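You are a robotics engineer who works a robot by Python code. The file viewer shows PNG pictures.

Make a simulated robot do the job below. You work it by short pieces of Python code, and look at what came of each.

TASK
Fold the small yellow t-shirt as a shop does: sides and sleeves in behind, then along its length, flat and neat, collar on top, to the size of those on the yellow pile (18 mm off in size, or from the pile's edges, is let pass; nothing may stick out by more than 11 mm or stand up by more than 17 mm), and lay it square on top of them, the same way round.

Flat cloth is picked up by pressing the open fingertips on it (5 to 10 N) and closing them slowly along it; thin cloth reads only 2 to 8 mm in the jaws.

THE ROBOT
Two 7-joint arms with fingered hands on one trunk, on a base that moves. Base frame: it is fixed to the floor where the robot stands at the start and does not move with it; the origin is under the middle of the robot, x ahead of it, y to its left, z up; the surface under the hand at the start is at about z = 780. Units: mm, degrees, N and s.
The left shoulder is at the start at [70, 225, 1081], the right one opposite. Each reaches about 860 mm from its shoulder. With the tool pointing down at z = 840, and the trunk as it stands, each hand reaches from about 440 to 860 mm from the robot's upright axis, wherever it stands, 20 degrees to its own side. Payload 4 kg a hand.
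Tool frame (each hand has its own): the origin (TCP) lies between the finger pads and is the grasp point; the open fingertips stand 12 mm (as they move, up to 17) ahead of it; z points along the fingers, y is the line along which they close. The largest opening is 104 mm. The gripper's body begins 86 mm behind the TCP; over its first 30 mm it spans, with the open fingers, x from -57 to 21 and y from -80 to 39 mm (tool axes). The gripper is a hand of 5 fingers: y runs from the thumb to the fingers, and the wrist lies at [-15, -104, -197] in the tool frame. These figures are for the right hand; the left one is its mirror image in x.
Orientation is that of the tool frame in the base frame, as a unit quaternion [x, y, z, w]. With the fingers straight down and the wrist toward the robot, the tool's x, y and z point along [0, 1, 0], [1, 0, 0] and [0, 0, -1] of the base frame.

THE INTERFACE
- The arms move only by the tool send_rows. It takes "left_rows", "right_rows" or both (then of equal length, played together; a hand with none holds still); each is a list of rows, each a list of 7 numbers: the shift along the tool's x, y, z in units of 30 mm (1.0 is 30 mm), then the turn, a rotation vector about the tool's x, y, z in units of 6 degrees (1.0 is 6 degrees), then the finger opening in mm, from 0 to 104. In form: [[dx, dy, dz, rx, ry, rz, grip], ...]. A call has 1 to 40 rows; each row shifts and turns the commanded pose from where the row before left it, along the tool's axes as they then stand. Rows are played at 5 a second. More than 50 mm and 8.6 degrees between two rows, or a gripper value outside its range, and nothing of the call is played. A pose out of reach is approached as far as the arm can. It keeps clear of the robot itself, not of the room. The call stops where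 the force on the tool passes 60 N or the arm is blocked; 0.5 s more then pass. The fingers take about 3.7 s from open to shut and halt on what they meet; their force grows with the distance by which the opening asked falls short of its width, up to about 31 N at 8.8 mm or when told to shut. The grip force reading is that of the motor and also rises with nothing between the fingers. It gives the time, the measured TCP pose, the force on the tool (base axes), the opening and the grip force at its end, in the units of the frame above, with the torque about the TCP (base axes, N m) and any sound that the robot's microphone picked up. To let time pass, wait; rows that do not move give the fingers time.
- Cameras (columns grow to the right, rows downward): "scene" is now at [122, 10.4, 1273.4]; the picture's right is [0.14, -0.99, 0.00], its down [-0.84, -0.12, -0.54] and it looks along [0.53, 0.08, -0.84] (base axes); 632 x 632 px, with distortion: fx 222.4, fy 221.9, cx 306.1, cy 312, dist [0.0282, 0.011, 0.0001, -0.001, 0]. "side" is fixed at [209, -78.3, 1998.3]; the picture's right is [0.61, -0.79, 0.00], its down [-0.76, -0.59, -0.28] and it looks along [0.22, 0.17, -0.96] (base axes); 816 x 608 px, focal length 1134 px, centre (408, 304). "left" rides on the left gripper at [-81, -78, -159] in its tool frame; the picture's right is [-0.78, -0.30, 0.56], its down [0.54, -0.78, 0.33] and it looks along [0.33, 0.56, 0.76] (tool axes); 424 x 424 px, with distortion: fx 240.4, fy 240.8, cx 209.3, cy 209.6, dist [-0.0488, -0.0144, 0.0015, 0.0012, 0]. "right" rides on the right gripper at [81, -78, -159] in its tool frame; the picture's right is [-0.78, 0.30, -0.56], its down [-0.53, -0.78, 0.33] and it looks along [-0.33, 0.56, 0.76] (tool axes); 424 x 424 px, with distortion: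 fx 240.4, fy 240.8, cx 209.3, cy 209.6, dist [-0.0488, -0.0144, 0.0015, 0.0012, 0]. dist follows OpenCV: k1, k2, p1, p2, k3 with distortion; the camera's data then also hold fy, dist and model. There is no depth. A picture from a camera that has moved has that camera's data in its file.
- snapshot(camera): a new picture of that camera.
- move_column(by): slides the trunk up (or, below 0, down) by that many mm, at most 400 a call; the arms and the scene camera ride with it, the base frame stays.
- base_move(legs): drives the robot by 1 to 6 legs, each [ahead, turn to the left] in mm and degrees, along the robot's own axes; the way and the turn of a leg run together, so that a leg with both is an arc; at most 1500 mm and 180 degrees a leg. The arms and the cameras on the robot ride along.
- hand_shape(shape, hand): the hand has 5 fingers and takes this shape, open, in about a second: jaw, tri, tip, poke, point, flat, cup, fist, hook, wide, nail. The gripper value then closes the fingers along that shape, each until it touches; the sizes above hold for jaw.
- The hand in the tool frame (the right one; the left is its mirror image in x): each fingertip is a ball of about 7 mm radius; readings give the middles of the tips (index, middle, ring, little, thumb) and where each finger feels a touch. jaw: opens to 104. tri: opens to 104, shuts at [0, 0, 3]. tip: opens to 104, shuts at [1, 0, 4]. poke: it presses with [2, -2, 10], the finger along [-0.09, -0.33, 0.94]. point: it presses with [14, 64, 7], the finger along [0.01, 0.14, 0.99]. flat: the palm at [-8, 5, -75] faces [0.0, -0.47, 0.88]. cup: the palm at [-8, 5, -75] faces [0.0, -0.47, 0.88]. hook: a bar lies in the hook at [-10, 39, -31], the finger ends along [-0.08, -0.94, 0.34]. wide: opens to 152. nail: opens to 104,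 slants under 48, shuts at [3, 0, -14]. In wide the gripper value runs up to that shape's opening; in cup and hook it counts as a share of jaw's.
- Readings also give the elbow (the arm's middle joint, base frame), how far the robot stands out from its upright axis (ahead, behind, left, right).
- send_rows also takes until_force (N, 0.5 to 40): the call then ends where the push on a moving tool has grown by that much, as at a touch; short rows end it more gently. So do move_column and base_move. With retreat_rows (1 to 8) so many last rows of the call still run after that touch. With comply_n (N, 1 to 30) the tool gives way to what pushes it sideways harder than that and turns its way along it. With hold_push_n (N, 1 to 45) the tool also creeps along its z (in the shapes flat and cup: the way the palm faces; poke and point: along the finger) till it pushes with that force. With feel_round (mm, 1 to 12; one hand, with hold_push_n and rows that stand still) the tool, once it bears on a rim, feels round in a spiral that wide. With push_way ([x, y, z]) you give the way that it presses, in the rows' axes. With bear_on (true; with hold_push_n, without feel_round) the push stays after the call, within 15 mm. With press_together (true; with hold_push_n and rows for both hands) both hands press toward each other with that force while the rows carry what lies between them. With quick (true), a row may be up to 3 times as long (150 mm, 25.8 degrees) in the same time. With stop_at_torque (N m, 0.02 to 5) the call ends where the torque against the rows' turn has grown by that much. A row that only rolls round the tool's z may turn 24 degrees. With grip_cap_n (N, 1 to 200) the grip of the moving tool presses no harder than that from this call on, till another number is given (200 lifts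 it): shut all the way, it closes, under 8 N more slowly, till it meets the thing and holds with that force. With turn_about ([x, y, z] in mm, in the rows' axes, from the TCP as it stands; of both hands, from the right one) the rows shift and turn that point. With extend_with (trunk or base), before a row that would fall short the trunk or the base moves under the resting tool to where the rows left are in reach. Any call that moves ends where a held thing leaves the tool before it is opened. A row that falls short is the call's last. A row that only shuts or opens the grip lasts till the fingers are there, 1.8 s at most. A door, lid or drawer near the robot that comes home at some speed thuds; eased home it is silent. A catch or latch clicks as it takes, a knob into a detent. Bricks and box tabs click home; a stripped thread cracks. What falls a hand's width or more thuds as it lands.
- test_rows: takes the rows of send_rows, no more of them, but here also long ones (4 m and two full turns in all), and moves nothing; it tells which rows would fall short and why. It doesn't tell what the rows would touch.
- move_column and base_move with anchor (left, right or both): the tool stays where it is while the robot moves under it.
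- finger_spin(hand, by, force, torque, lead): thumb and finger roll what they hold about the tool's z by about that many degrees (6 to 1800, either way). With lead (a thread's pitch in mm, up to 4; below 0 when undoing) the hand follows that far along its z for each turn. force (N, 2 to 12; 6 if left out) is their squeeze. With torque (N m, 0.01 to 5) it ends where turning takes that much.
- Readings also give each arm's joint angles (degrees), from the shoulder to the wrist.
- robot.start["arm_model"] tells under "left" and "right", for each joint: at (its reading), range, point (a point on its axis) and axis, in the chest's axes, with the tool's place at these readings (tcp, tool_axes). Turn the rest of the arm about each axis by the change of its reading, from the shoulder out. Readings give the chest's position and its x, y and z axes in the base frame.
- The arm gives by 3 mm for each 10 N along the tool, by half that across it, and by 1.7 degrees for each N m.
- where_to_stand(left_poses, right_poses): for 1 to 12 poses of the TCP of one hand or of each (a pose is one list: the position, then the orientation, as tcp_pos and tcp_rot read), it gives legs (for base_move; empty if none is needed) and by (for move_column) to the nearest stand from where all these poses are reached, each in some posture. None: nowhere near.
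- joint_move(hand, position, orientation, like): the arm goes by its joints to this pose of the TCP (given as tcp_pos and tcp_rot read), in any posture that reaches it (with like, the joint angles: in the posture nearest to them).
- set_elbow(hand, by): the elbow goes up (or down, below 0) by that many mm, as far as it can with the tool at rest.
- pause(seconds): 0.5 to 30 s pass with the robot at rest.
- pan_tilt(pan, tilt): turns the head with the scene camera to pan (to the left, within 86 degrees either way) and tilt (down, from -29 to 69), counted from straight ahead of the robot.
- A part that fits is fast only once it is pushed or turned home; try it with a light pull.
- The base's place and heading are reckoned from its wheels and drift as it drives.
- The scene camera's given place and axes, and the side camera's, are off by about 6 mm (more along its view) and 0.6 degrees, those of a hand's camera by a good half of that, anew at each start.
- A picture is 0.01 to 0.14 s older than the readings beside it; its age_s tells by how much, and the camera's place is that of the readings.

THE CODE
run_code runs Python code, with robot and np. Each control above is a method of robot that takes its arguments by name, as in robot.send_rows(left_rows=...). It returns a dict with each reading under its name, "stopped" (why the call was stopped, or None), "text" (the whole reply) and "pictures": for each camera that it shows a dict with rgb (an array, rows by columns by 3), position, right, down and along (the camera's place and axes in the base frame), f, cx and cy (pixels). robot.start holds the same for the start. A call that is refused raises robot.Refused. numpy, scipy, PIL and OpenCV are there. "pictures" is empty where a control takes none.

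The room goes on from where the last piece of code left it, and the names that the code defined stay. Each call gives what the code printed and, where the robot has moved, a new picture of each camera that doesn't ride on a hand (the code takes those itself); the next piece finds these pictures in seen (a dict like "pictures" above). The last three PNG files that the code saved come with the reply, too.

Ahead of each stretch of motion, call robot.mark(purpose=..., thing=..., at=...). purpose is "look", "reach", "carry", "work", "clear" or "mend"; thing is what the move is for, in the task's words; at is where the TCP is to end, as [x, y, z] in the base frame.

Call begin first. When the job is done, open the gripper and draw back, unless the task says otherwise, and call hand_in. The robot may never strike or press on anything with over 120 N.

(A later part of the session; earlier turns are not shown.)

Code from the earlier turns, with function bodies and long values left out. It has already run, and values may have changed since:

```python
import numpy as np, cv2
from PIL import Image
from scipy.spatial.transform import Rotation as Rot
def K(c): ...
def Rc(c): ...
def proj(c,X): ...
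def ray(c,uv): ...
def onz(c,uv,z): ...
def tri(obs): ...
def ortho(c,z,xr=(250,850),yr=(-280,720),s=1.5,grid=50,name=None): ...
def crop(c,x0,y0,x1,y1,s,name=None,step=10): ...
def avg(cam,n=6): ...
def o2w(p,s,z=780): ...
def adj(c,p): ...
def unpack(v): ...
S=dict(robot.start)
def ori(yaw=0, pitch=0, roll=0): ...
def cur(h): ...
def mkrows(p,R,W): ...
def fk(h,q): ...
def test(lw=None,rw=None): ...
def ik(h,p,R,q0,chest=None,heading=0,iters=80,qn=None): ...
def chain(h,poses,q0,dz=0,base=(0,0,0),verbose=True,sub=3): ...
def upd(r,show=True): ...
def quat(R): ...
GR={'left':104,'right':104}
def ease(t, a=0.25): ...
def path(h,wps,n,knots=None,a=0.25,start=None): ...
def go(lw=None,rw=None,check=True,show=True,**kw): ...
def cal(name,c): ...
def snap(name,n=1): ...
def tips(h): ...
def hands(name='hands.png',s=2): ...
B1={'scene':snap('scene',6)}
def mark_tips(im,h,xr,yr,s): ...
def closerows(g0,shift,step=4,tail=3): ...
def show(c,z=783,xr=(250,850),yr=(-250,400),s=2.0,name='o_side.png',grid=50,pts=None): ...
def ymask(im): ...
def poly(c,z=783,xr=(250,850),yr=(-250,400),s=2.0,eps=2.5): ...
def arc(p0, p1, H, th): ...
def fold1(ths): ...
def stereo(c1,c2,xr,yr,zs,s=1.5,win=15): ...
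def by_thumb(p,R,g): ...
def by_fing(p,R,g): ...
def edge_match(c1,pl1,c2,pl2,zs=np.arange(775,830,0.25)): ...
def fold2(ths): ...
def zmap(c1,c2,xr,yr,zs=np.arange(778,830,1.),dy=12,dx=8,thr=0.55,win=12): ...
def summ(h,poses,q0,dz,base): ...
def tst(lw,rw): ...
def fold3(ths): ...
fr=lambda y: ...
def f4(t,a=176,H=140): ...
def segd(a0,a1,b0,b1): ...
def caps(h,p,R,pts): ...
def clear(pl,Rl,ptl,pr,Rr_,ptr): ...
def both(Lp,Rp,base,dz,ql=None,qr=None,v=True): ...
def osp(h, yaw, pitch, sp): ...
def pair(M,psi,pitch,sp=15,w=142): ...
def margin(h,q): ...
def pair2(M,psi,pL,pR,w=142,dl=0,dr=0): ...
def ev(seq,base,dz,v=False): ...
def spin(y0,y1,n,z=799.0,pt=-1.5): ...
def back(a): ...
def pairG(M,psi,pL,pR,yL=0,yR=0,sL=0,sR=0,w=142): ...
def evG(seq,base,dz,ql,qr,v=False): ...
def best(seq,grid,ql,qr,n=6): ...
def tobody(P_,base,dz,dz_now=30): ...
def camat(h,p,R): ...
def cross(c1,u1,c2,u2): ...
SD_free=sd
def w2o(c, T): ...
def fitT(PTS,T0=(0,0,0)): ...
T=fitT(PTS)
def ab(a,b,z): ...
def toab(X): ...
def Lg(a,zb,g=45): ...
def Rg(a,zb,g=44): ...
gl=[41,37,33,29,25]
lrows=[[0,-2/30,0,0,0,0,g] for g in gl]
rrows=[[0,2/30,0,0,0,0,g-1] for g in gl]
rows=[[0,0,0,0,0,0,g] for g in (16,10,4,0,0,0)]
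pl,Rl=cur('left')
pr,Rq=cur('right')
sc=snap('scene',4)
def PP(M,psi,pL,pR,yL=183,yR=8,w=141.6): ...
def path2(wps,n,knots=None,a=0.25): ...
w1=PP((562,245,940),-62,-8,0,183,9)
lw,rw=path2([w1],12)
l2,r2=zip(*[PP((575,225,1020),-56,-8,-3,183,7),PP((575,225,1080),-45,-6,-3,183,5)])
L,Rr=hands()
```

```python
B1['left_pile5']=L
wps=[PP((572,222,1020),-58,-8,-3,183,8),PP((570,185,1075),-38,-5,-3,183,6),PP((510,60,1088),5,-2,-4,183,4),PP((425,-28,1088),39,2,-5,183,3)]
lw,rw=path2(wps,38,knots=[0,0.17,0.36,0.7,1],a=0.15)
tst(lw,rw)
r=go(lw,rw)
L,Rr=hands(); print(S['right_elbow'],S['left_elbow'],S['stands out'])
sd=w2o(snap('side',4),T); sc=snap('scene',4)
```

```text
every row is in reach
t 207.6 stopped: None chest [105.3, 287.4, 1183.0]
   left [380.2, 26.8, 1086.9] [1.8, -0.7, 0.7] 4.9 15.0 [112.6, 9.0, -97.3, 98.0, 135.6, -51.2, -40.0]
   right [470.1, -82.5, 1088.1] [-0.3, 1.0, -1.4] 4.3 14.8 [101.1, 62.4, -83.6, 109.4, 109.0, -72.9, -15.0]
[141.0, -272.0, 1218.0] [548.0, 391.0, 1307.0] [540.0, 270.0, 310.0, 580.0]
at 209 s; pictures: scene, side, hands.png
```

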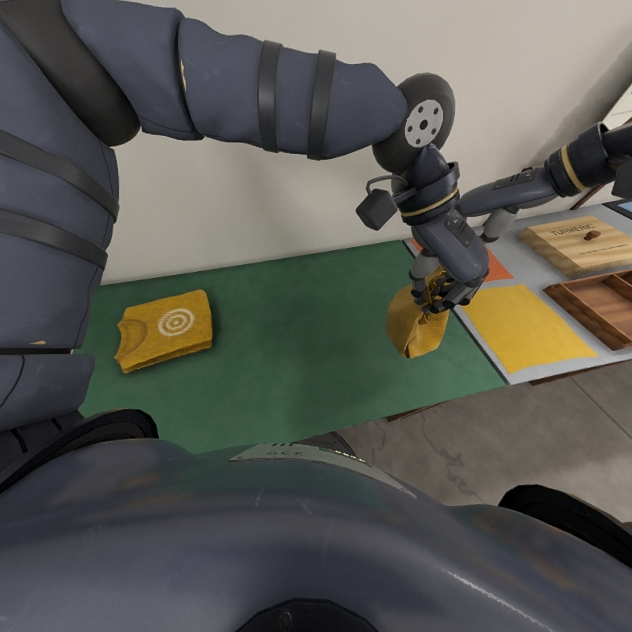

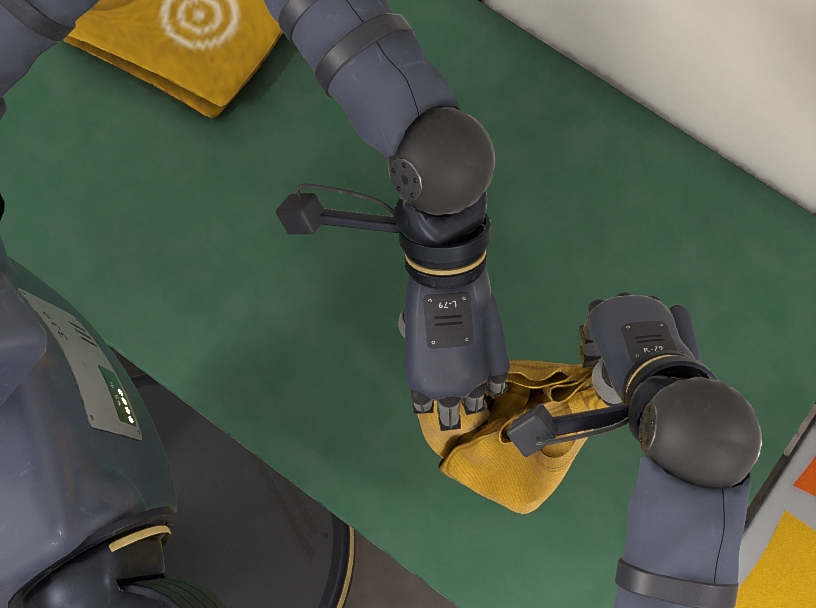

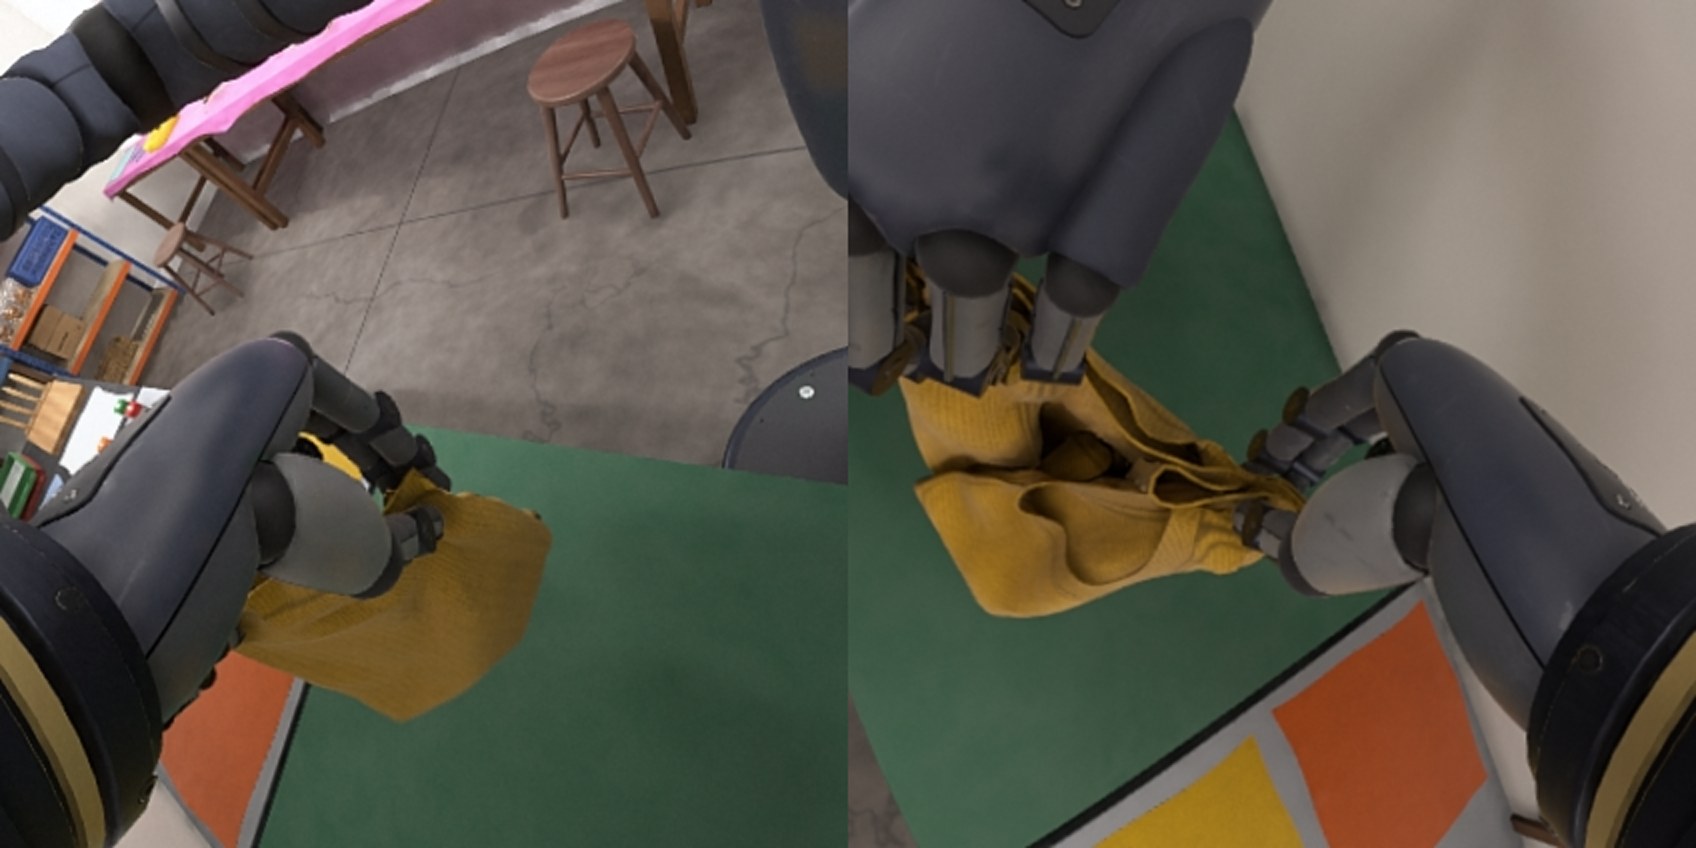

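```python
crop(Rr,10,140,250,330,5,'a.png'); crop(sd,400,330,630,530,5,'b.png'); crop(sc,370,245,480,370,8,'p1.png')
```

```text
at 209 s; pictures: a.png, b.png, p1.png
```

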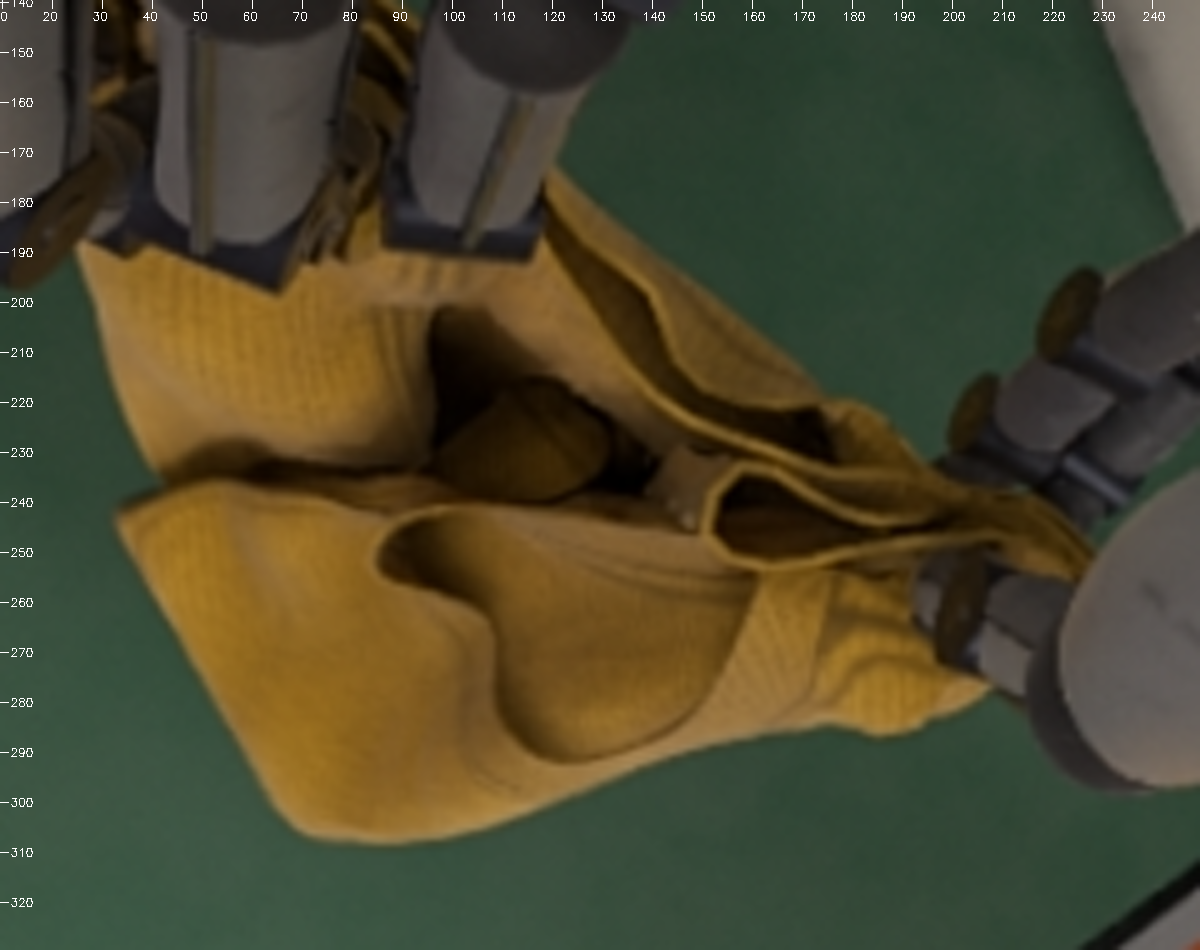

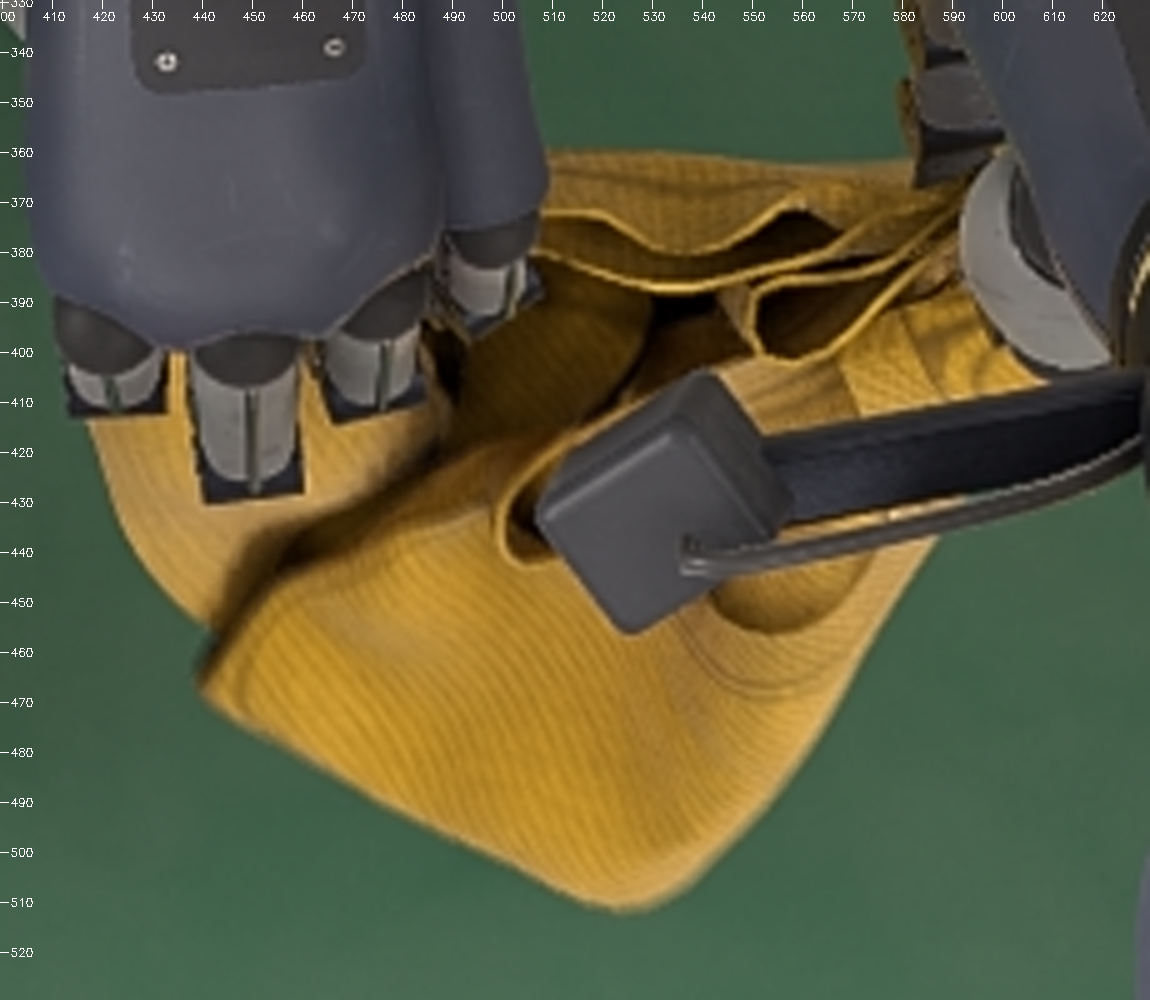

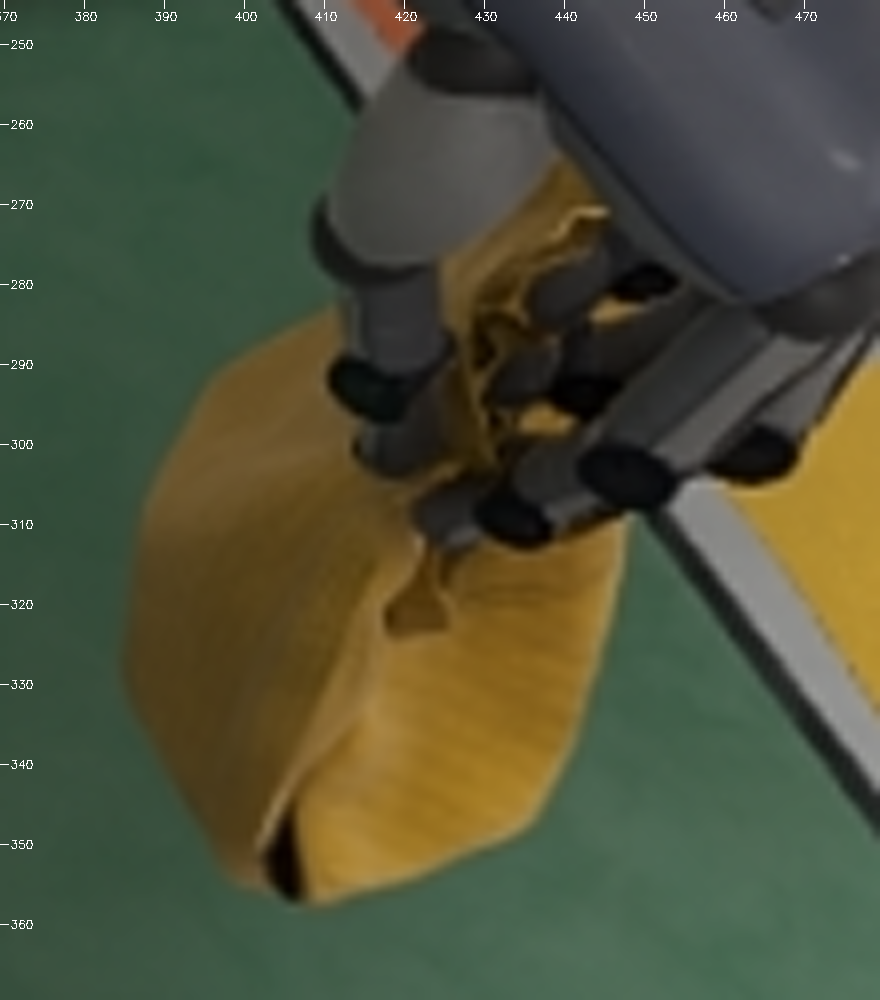

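```python
for nm,o in [('loose shoulder',[(Rr,(33,243)),(sd,(439.5,467))]),('collar tip',[(Rr,(85,250)),(sd,(499,436))]),('neck front',[(Rr,(125,292)),(sd,(556,456))]),('bulge',[(Rr,(72,305)),(sd,(522,511))]),('hem flap',[(Rr,(150,245)),(sd,(550,395))]),('flap corner',[(Rr,(97,230)),(sd,(489,417))])]:
    print(nm,tri(o))
X=tri([(Rr,(33,243)),(sd,(439.5,467))])[0]; print(proj(sc,X),proj(L,X))
crop(L,100,220,300,380,5,'a.png')
print(tips('left'),tips('right'))
```

```text
loose shoulder (array([354.73626462, -12.29985204, 929.99921905]), [array([ 0.1, -0.2]), array([0.1, 0.2])])
collar tip (array([ 394.99071335,  -44.24934199, 1020.46898777]), [array([ 1. , -2.4]), array([0.7, 2.4])])
neck front (array([ 410.43169476,  -91.7072861 , 1034.56314534]), [array([-0.9,  0.4]), array([ 0.5, -0.7])])
bulge (array([374.13770352, -97.17049889, 890.73989776]), [array([0.8, 0.7]), array([-1.5, -0.3])])
hem flap (array([ 457.64908454,  -58.19118791, 1000.91641935]), [array([-0.7, -1.9]), array([2.1, 1.5])])
flap corner (array([419.31163242, -21.48256893, 949.44420903]), [array([-1.1,  0.5]), array([ 0.6, -1.2])])
[412.75468191 352.31572035] [259.58102452 253.97699504]
[[ 370.33849298   26.36059651 1083.8360803 ]
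 [ 379.52004526   10.93082037 1083.04165845]
 [ 395.67239107    4.38255393 1085.64970966]
 [ 403.99914107   -8.63319408 1098.61834638]
 [ 386.87423767   28.78396116 1086.29299942]] [[ 472.20970527  -71.80618507 1083.71691136]
 [ 482.96663922  -83.51075127 1083.09121001]
 [ 491.6703511  -100.61474799 1087.64628362]
 [ 503.49628352 -110.2601825  1099.57913389]
 [ 466.12194969  -85.40503953 1087.25391427]]
at 209 s; pictures: a.png
```

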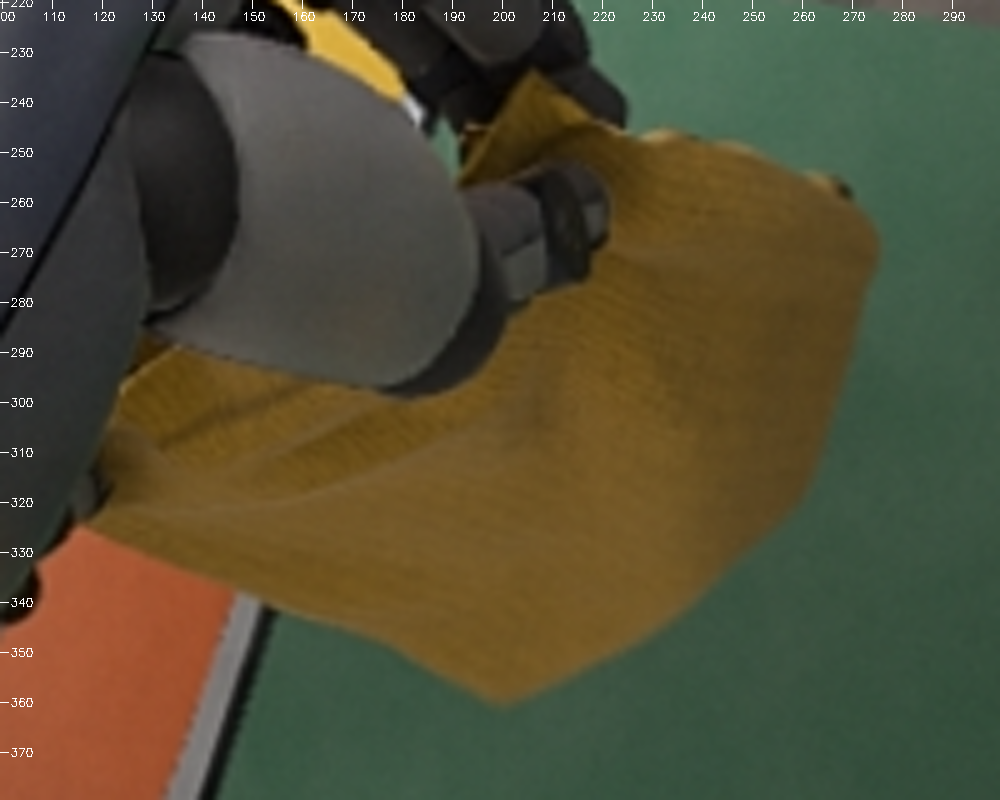

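```python
robot.mark(purpose='carry',thing='yellow t-shirt',at=[562,428,1087])
r=upd(robot.base_move(legs=[[0,26],[104,33]])); print(S['robot x, y, heading'],S['right_elbow'],S['left_elbow'])
L,Rr=hands(); sdw=snap('side',4); sc=snap('scene',4)
```

```text
t 212.9 stopped: None chest [203.5, 328.0, 1183.0]
   left [566.4, 435.2, 1086.6] [0.4, 0.9, -0.4] 4.6 15.5 [112.5, 9.1, -97.2, 98.0, 135.4, -51.3, -39.9]
   right [706.6, 457.4, 1087.3] [-0.9, 0.9, -1.1] 4.1 14.7 [100.9, 62.7, -83.4, 109.8, 108.6, -72.6, -14.9]
[203.9, 324.7, 38.5] [705.0, 76.0, 1217.0] [336.0, 762.0, 1307.0]
at 214 s; pictures: scene, side, hands.png
```

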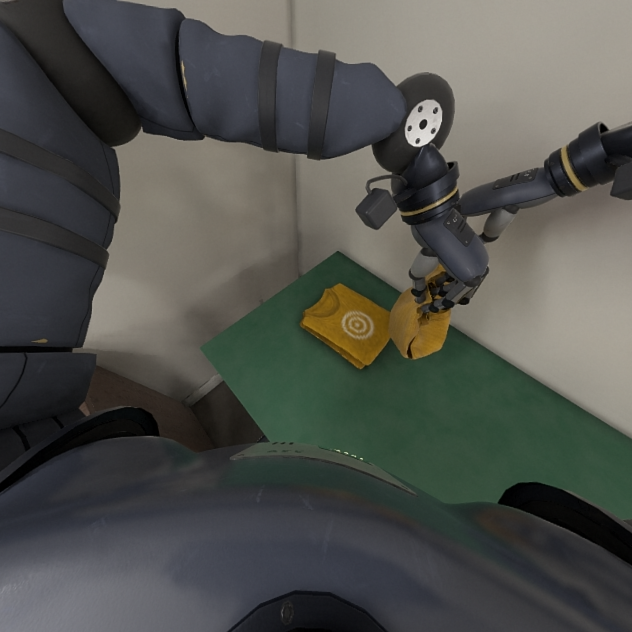

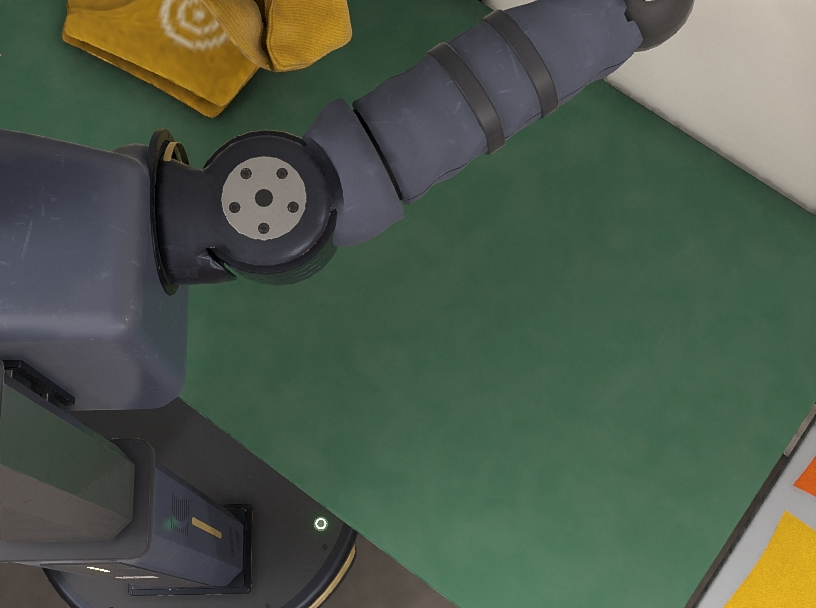

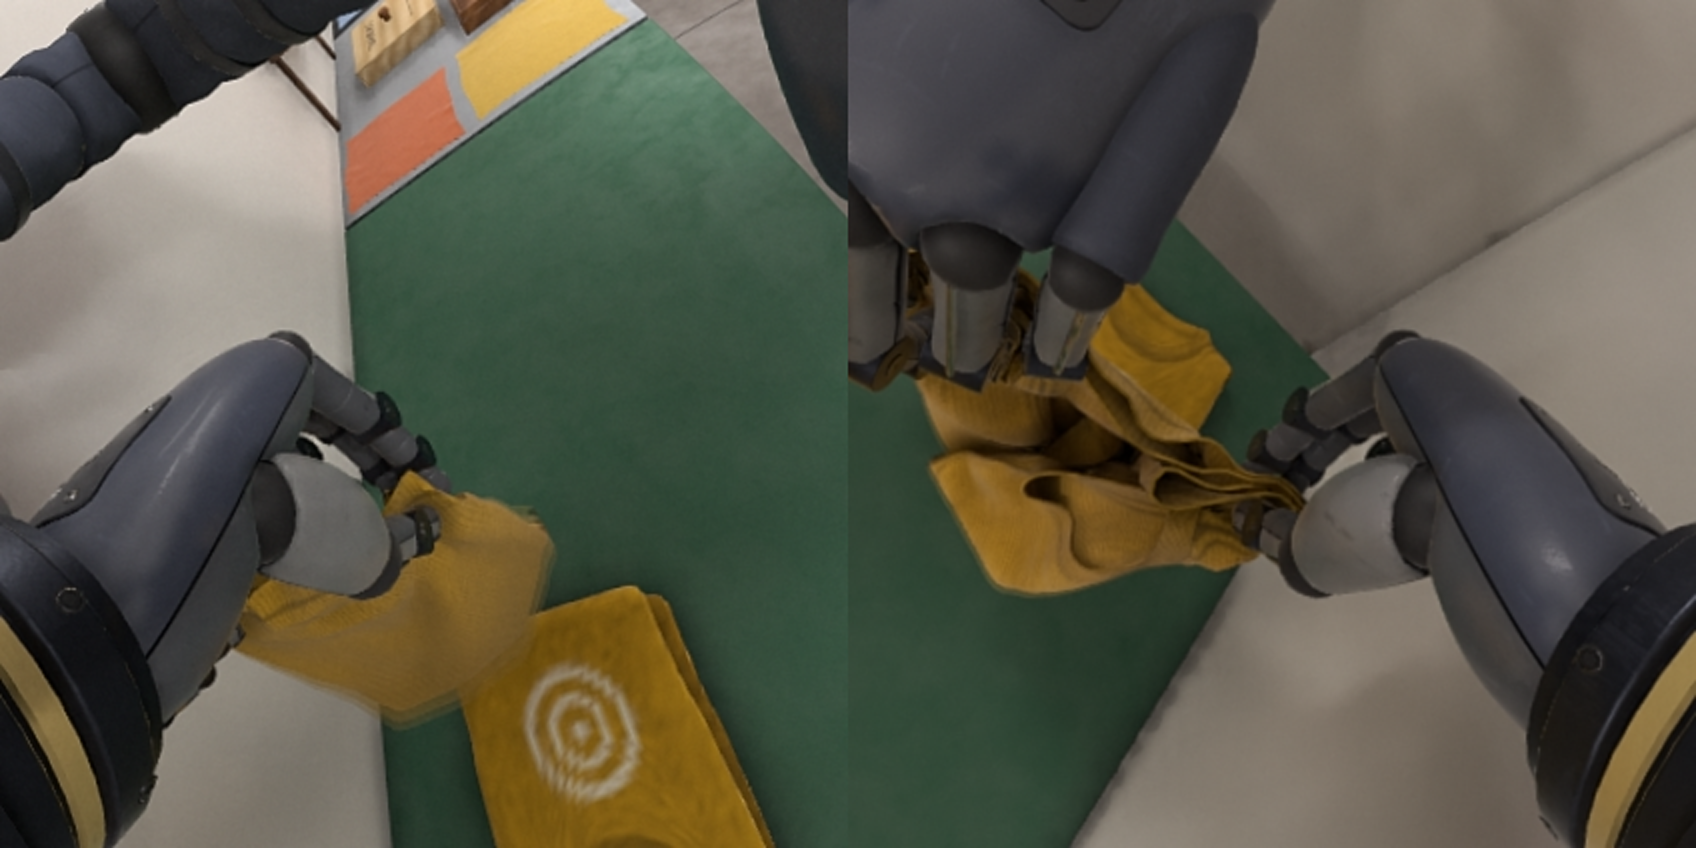

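```python
T1=T.copy()
L=snap('left',3);Rr=snap('right',3);sc=snap('scene',6);sdw=snap('side',4)
B1['left6']=L;B1['right6']=Rr;B1['scene6']=sc
a=crop(sc,290,270,460,380,6); b=crop(L,210,280,400,424,5); c_=crop(Rr,110,120,210,230,6)
Image.fromarray(a).save('a.png');Image.fromarray(b).save('b.png');Image.fromarray(c_).save('p1.png')
```

```text
at 217 s; pictures: a.png, b.png, p1.png
```

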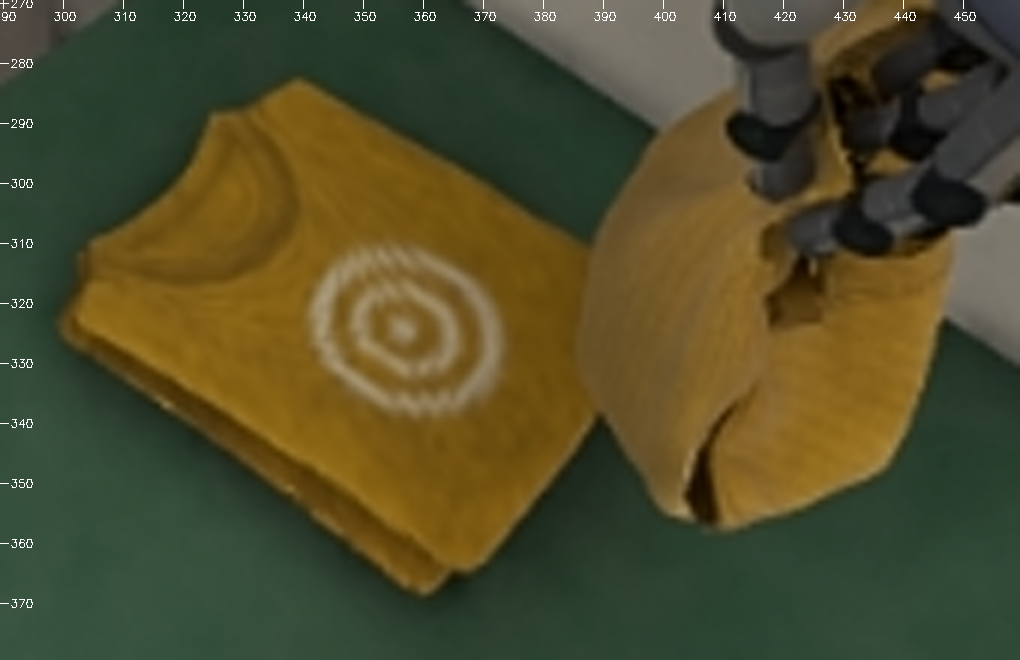

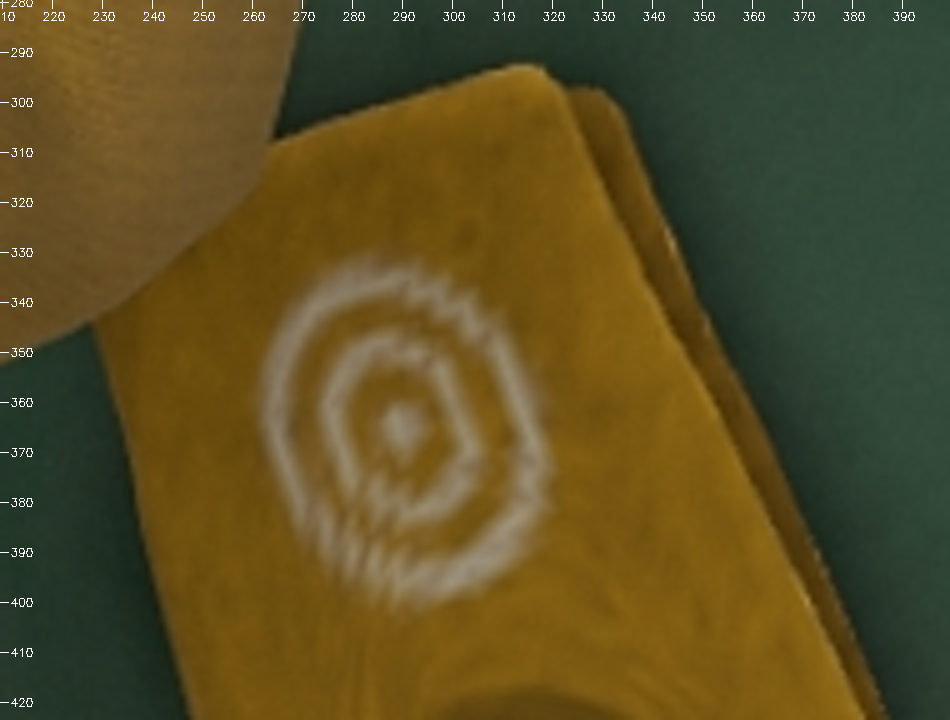

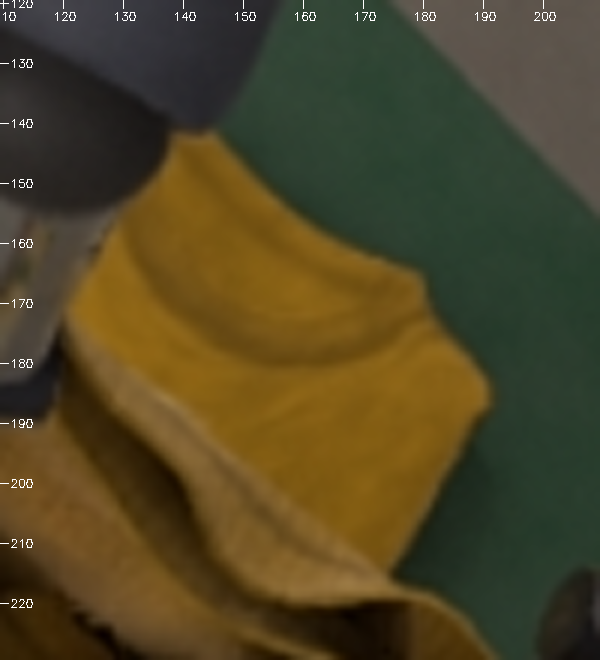

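```python
def o2w_(c,T):
    Rz=Rot.from_euler('z',-T[2],degrees=True).as_matrix(); o=np.array([550,350,0.]); c=dict(c)
    c['position']=o+Rz@(c['position']-[T[0],T[1],0]-o)
    for k in('right','down','along'): c[k]=Rz@np.array(c[k])
    return c
W3,W4,W5=[o2w_(B1['left_pile%d'%i],T1) for i in (3,4,5)]
ZK={'dot':815.5}
PTS=[('dot',[(SD_free,(199,14.5)),(W3,(268.5,130))],[(L,(290,365)),(sc,(356.3,324.2))]),
('fct',[(W3,(310.5,40.5))],[(Rr,(179.5,165)),(sc,(324.7,288.5))]),('nct',[(W3,(248,57.5))],[(sc,(304.5,310))]),
('fs',[(W3,(339.5,43))],[(Rr,(191,185)),(sc,(339,282.5))])]
T=fitT(PTS,T1); T2=T.copy()
W3o,W4o,W5o,SDo=[w2o(c,T) for c in (W3,W4,W5,SD_free)]
ims=[show(c,812,(470,770),(410,730),s=2.2,name=None,grid=50) for c in (W3o,W5o,SDo,sc)]
Image.fromarray(np.vstack([np.hstack(ims[:2]),np.hstack(ims[2:])])).save('a.png')
```

```text
T [9.54 3.32 1.04] rms 0.74
dot [619.7 542.1 816.4]
fct [648.  700.9 810.1]
nct [544.9 684.1 809. ]
fs [694.9 681.5 817.9]
at 217 s; pictures: a.png
```

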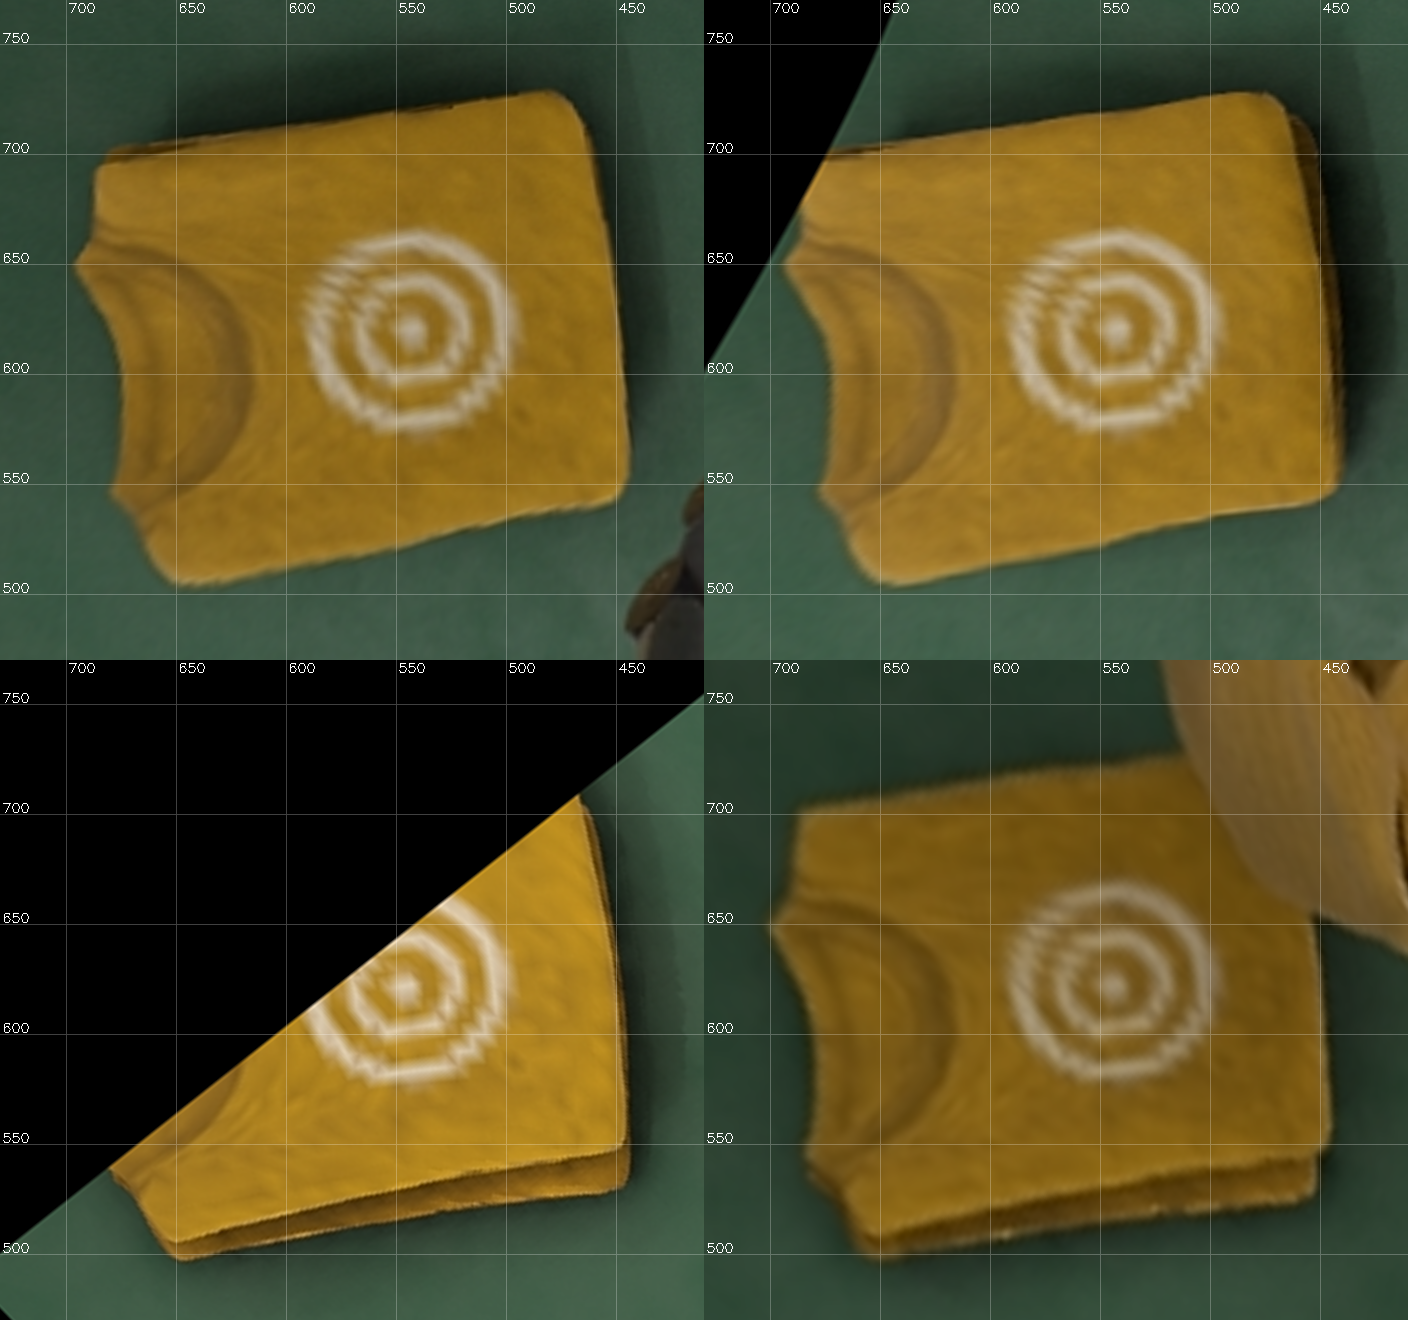

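```python
O=np.array([596.5,692.5]); hd_=np.radians(99); dv=np.array([np.cos(hd_),np.sin(hd_)]); ev_=np.array([dv[1],-dv[0]])
print(toab(cur('left')[0]),toab(cur('right')[0]))
def LAYP(b,h,pl_,pr_,a=0,w=141.6): return PP(ab(a,b,816+h),99,pl_,pr_,182,2,w)
wps=[LAYP(-252,212,3,-6),LAYP(-218,188,8,-10),LAYP(-172,160,15,-16),LAYP(-125,115,24,-24)]
lw,rw=path2(wps,20,a=0.2)
rest=[LAYP(-82,66,34,-34),LAYP(-56,32,41,-41),LAYP(-48,21,43,-43)]
tst(lw+[w[0] for w in rest],rw+[w[1] for w in rest])
robot.mark(purpose='carry',thing='yellow t-shirt',at=rest[-1][0][0].round().tolist())
r=go(lw,rw); print(S['right_elbow'],S['left_elbow'])
L,Rr=hands(); sd=w2o(snap('side',3),T); sc=snap('scene',3)
crop(sc,290,250,450,390,6,'a.png'); crop(sd,120,0,400,150,4,'b.png')
```

```text
[[ -70.  -249.4 1086.6]] [[  72.  -249.4 1087.3]]
every row is in reach
t 221.2 stopped: None chest [203.4, 327.3, 1180.1]
   left [545.9, 557.5, 931.3] [0.4, 1.5, 1.4] 4.3 14.9 [78.6, 31.6, -93.9, 94.6, 139.7, -54.1, -79.4]
   right [686.2, 579.5, 931.4] [-0.3, -1.2, 0.2] 4.1 15.2 [91.6, 31.1, -96.8, 90.0, 92.1, -70.7, -4.0]
[723.0, 258.0, 1186.0] [244.0, 847.0, 1121.0]
at 221 s; pictures: scene, side, hands.png, a.png, b.png
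```

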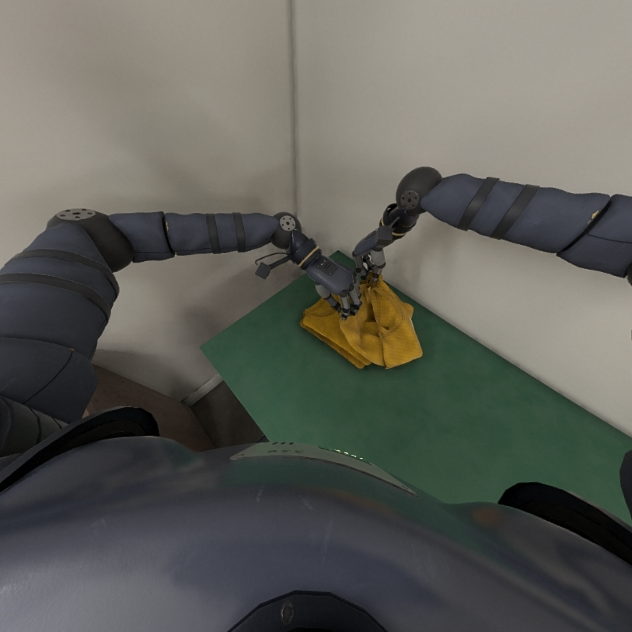

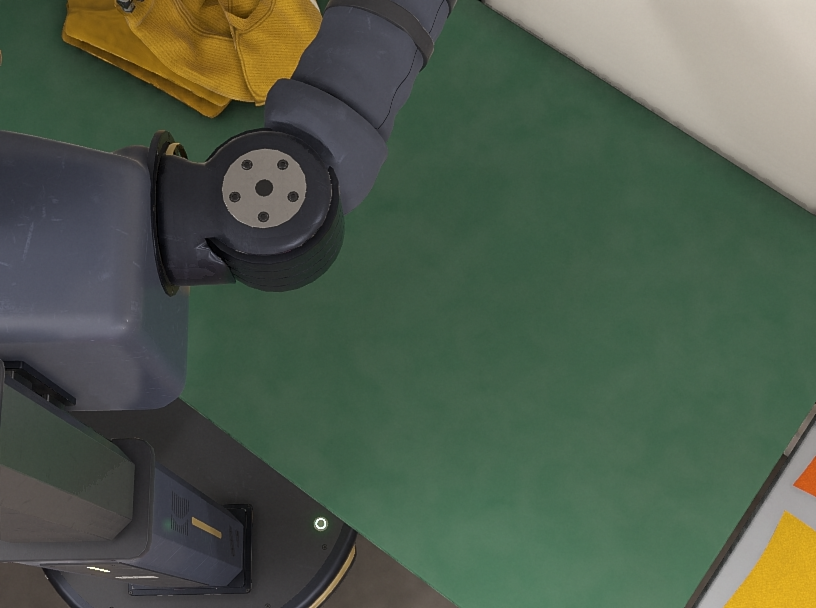

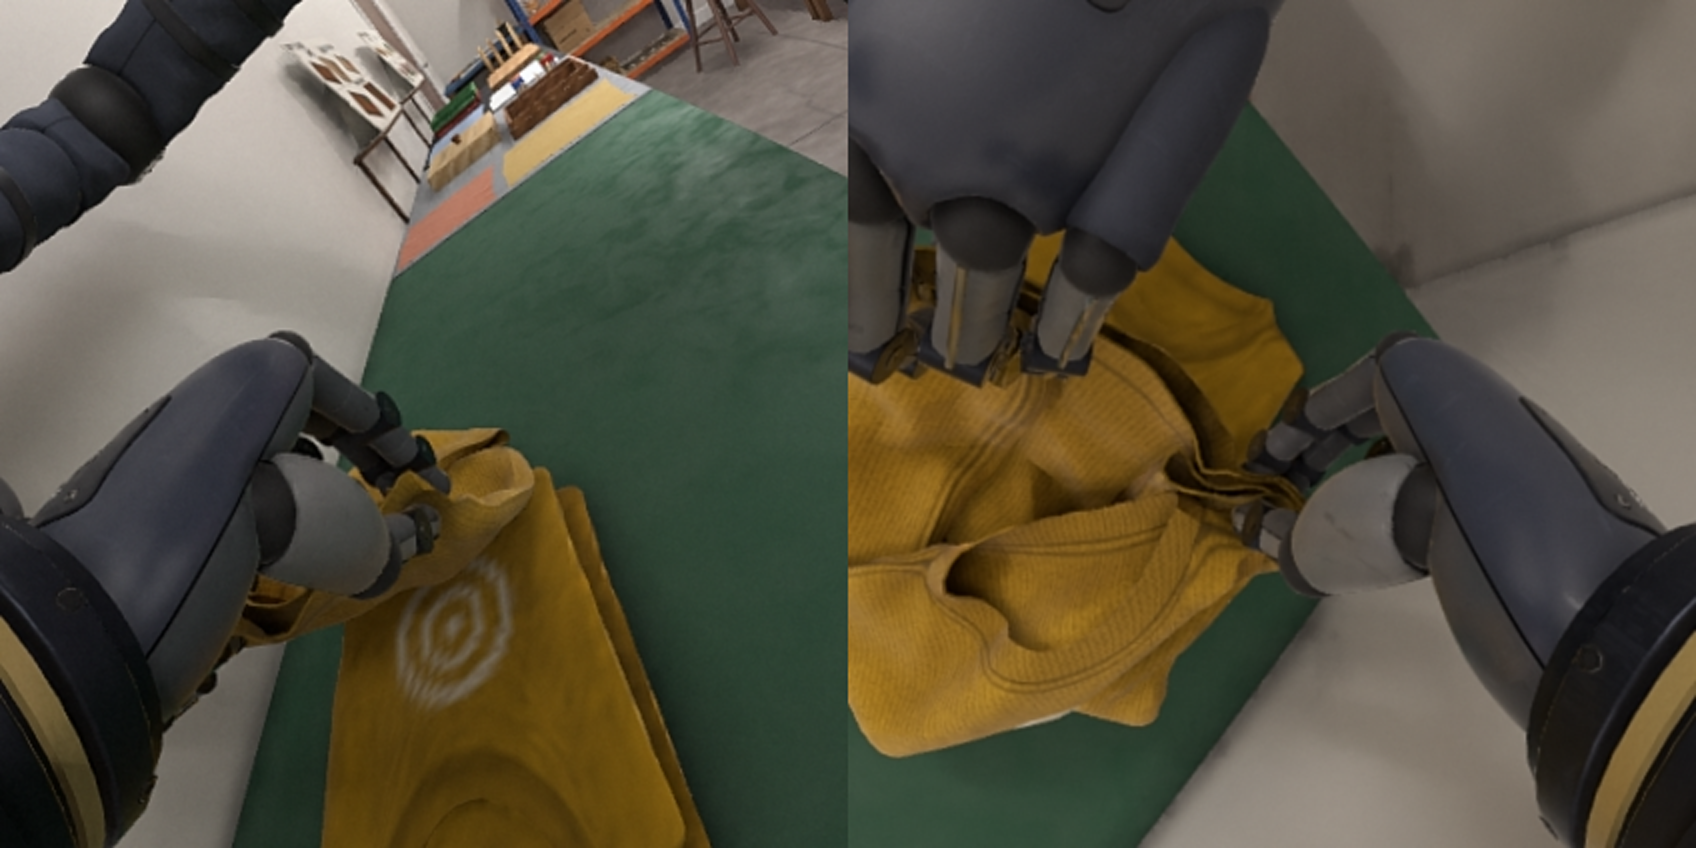

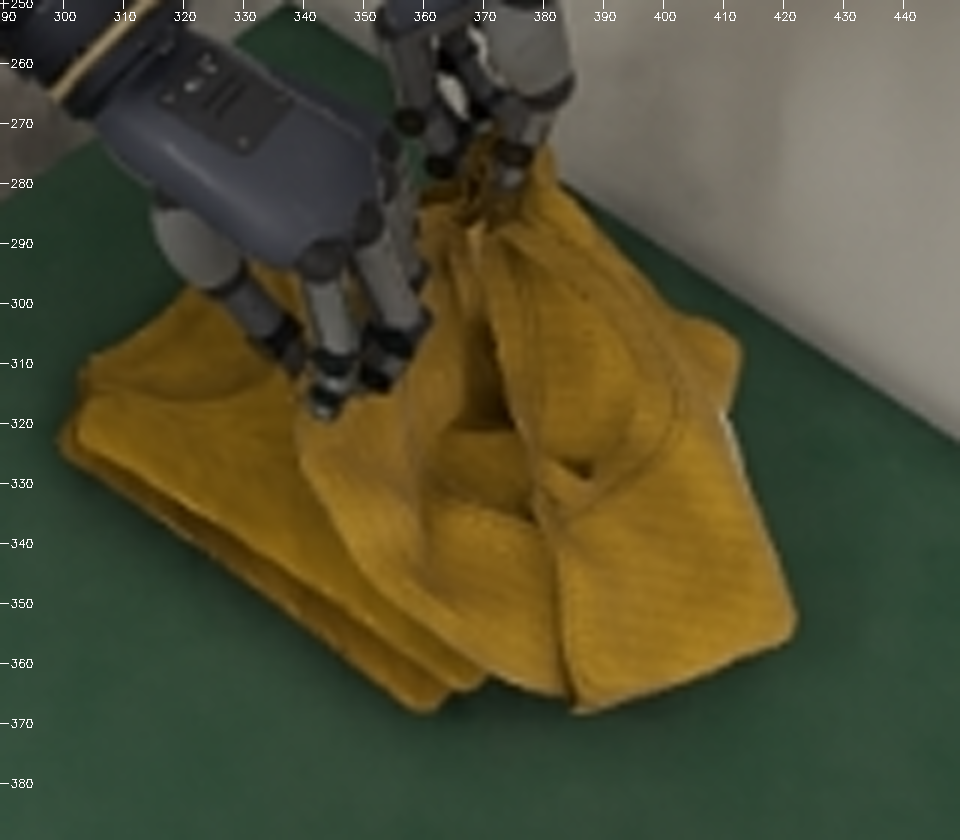

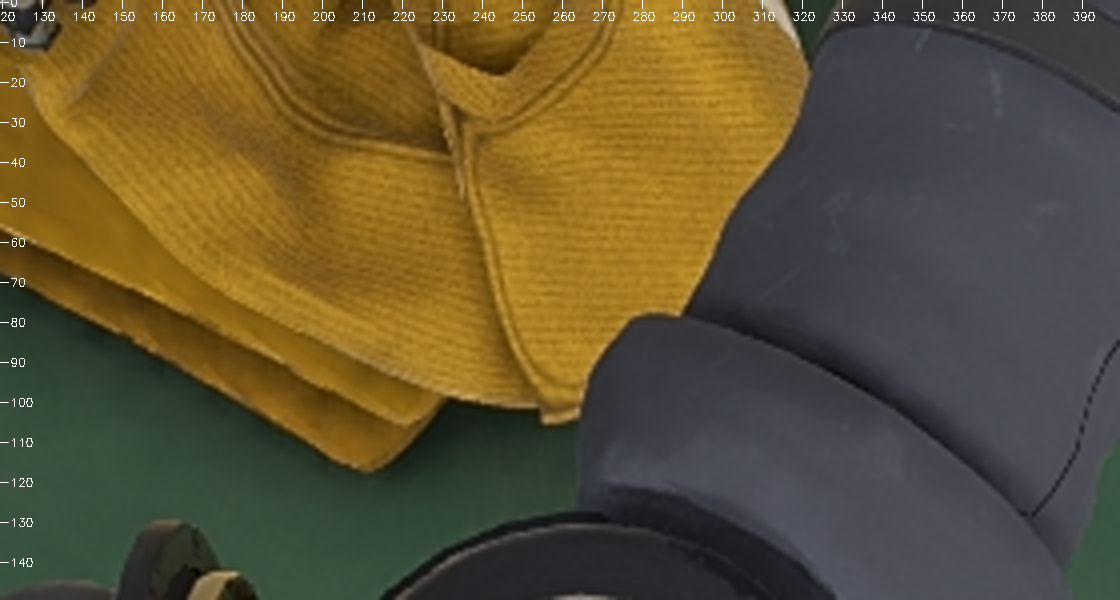

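```python
for nm,o in [('far fold corner',[(Rr,(151,361)),(sc,(412.5,307.5))]),('loose shoulder',[(sd,(256,104)),(sc,(385,368.3))]),('collar base',[(sd,(237,35)),(sc,(380,336)),(Rr,(38,282))]),('bulge',[(Rr,(20,377)),(sc,(422,354))])]:
    X,e=tri(o); print(nm,toab(X),e)
crop(Rr,0,150,240,390,5,'a.png')
```

```text
far fold corner [[ 112.9 -249.   859.4]] [array([0.2, 0.7]), array([-0.3,  0.1])]
loose shoulder [[ -70.2 -272.9  824.1]] [array([-0.3,  1.8]), array([ 0.2, -0.8])]
collar base [[ -22.9 -223.5  864.9]] [array([-1.5,  1.1]), array([ 1.1, -0.1]), array([ 1.5, -1.1])]
bulge [[  11.1 -326.7  838.4]] [array([0.1, 1.6]), array([-0.6,  0.1])]
at 221 s; pictures: a.png
```

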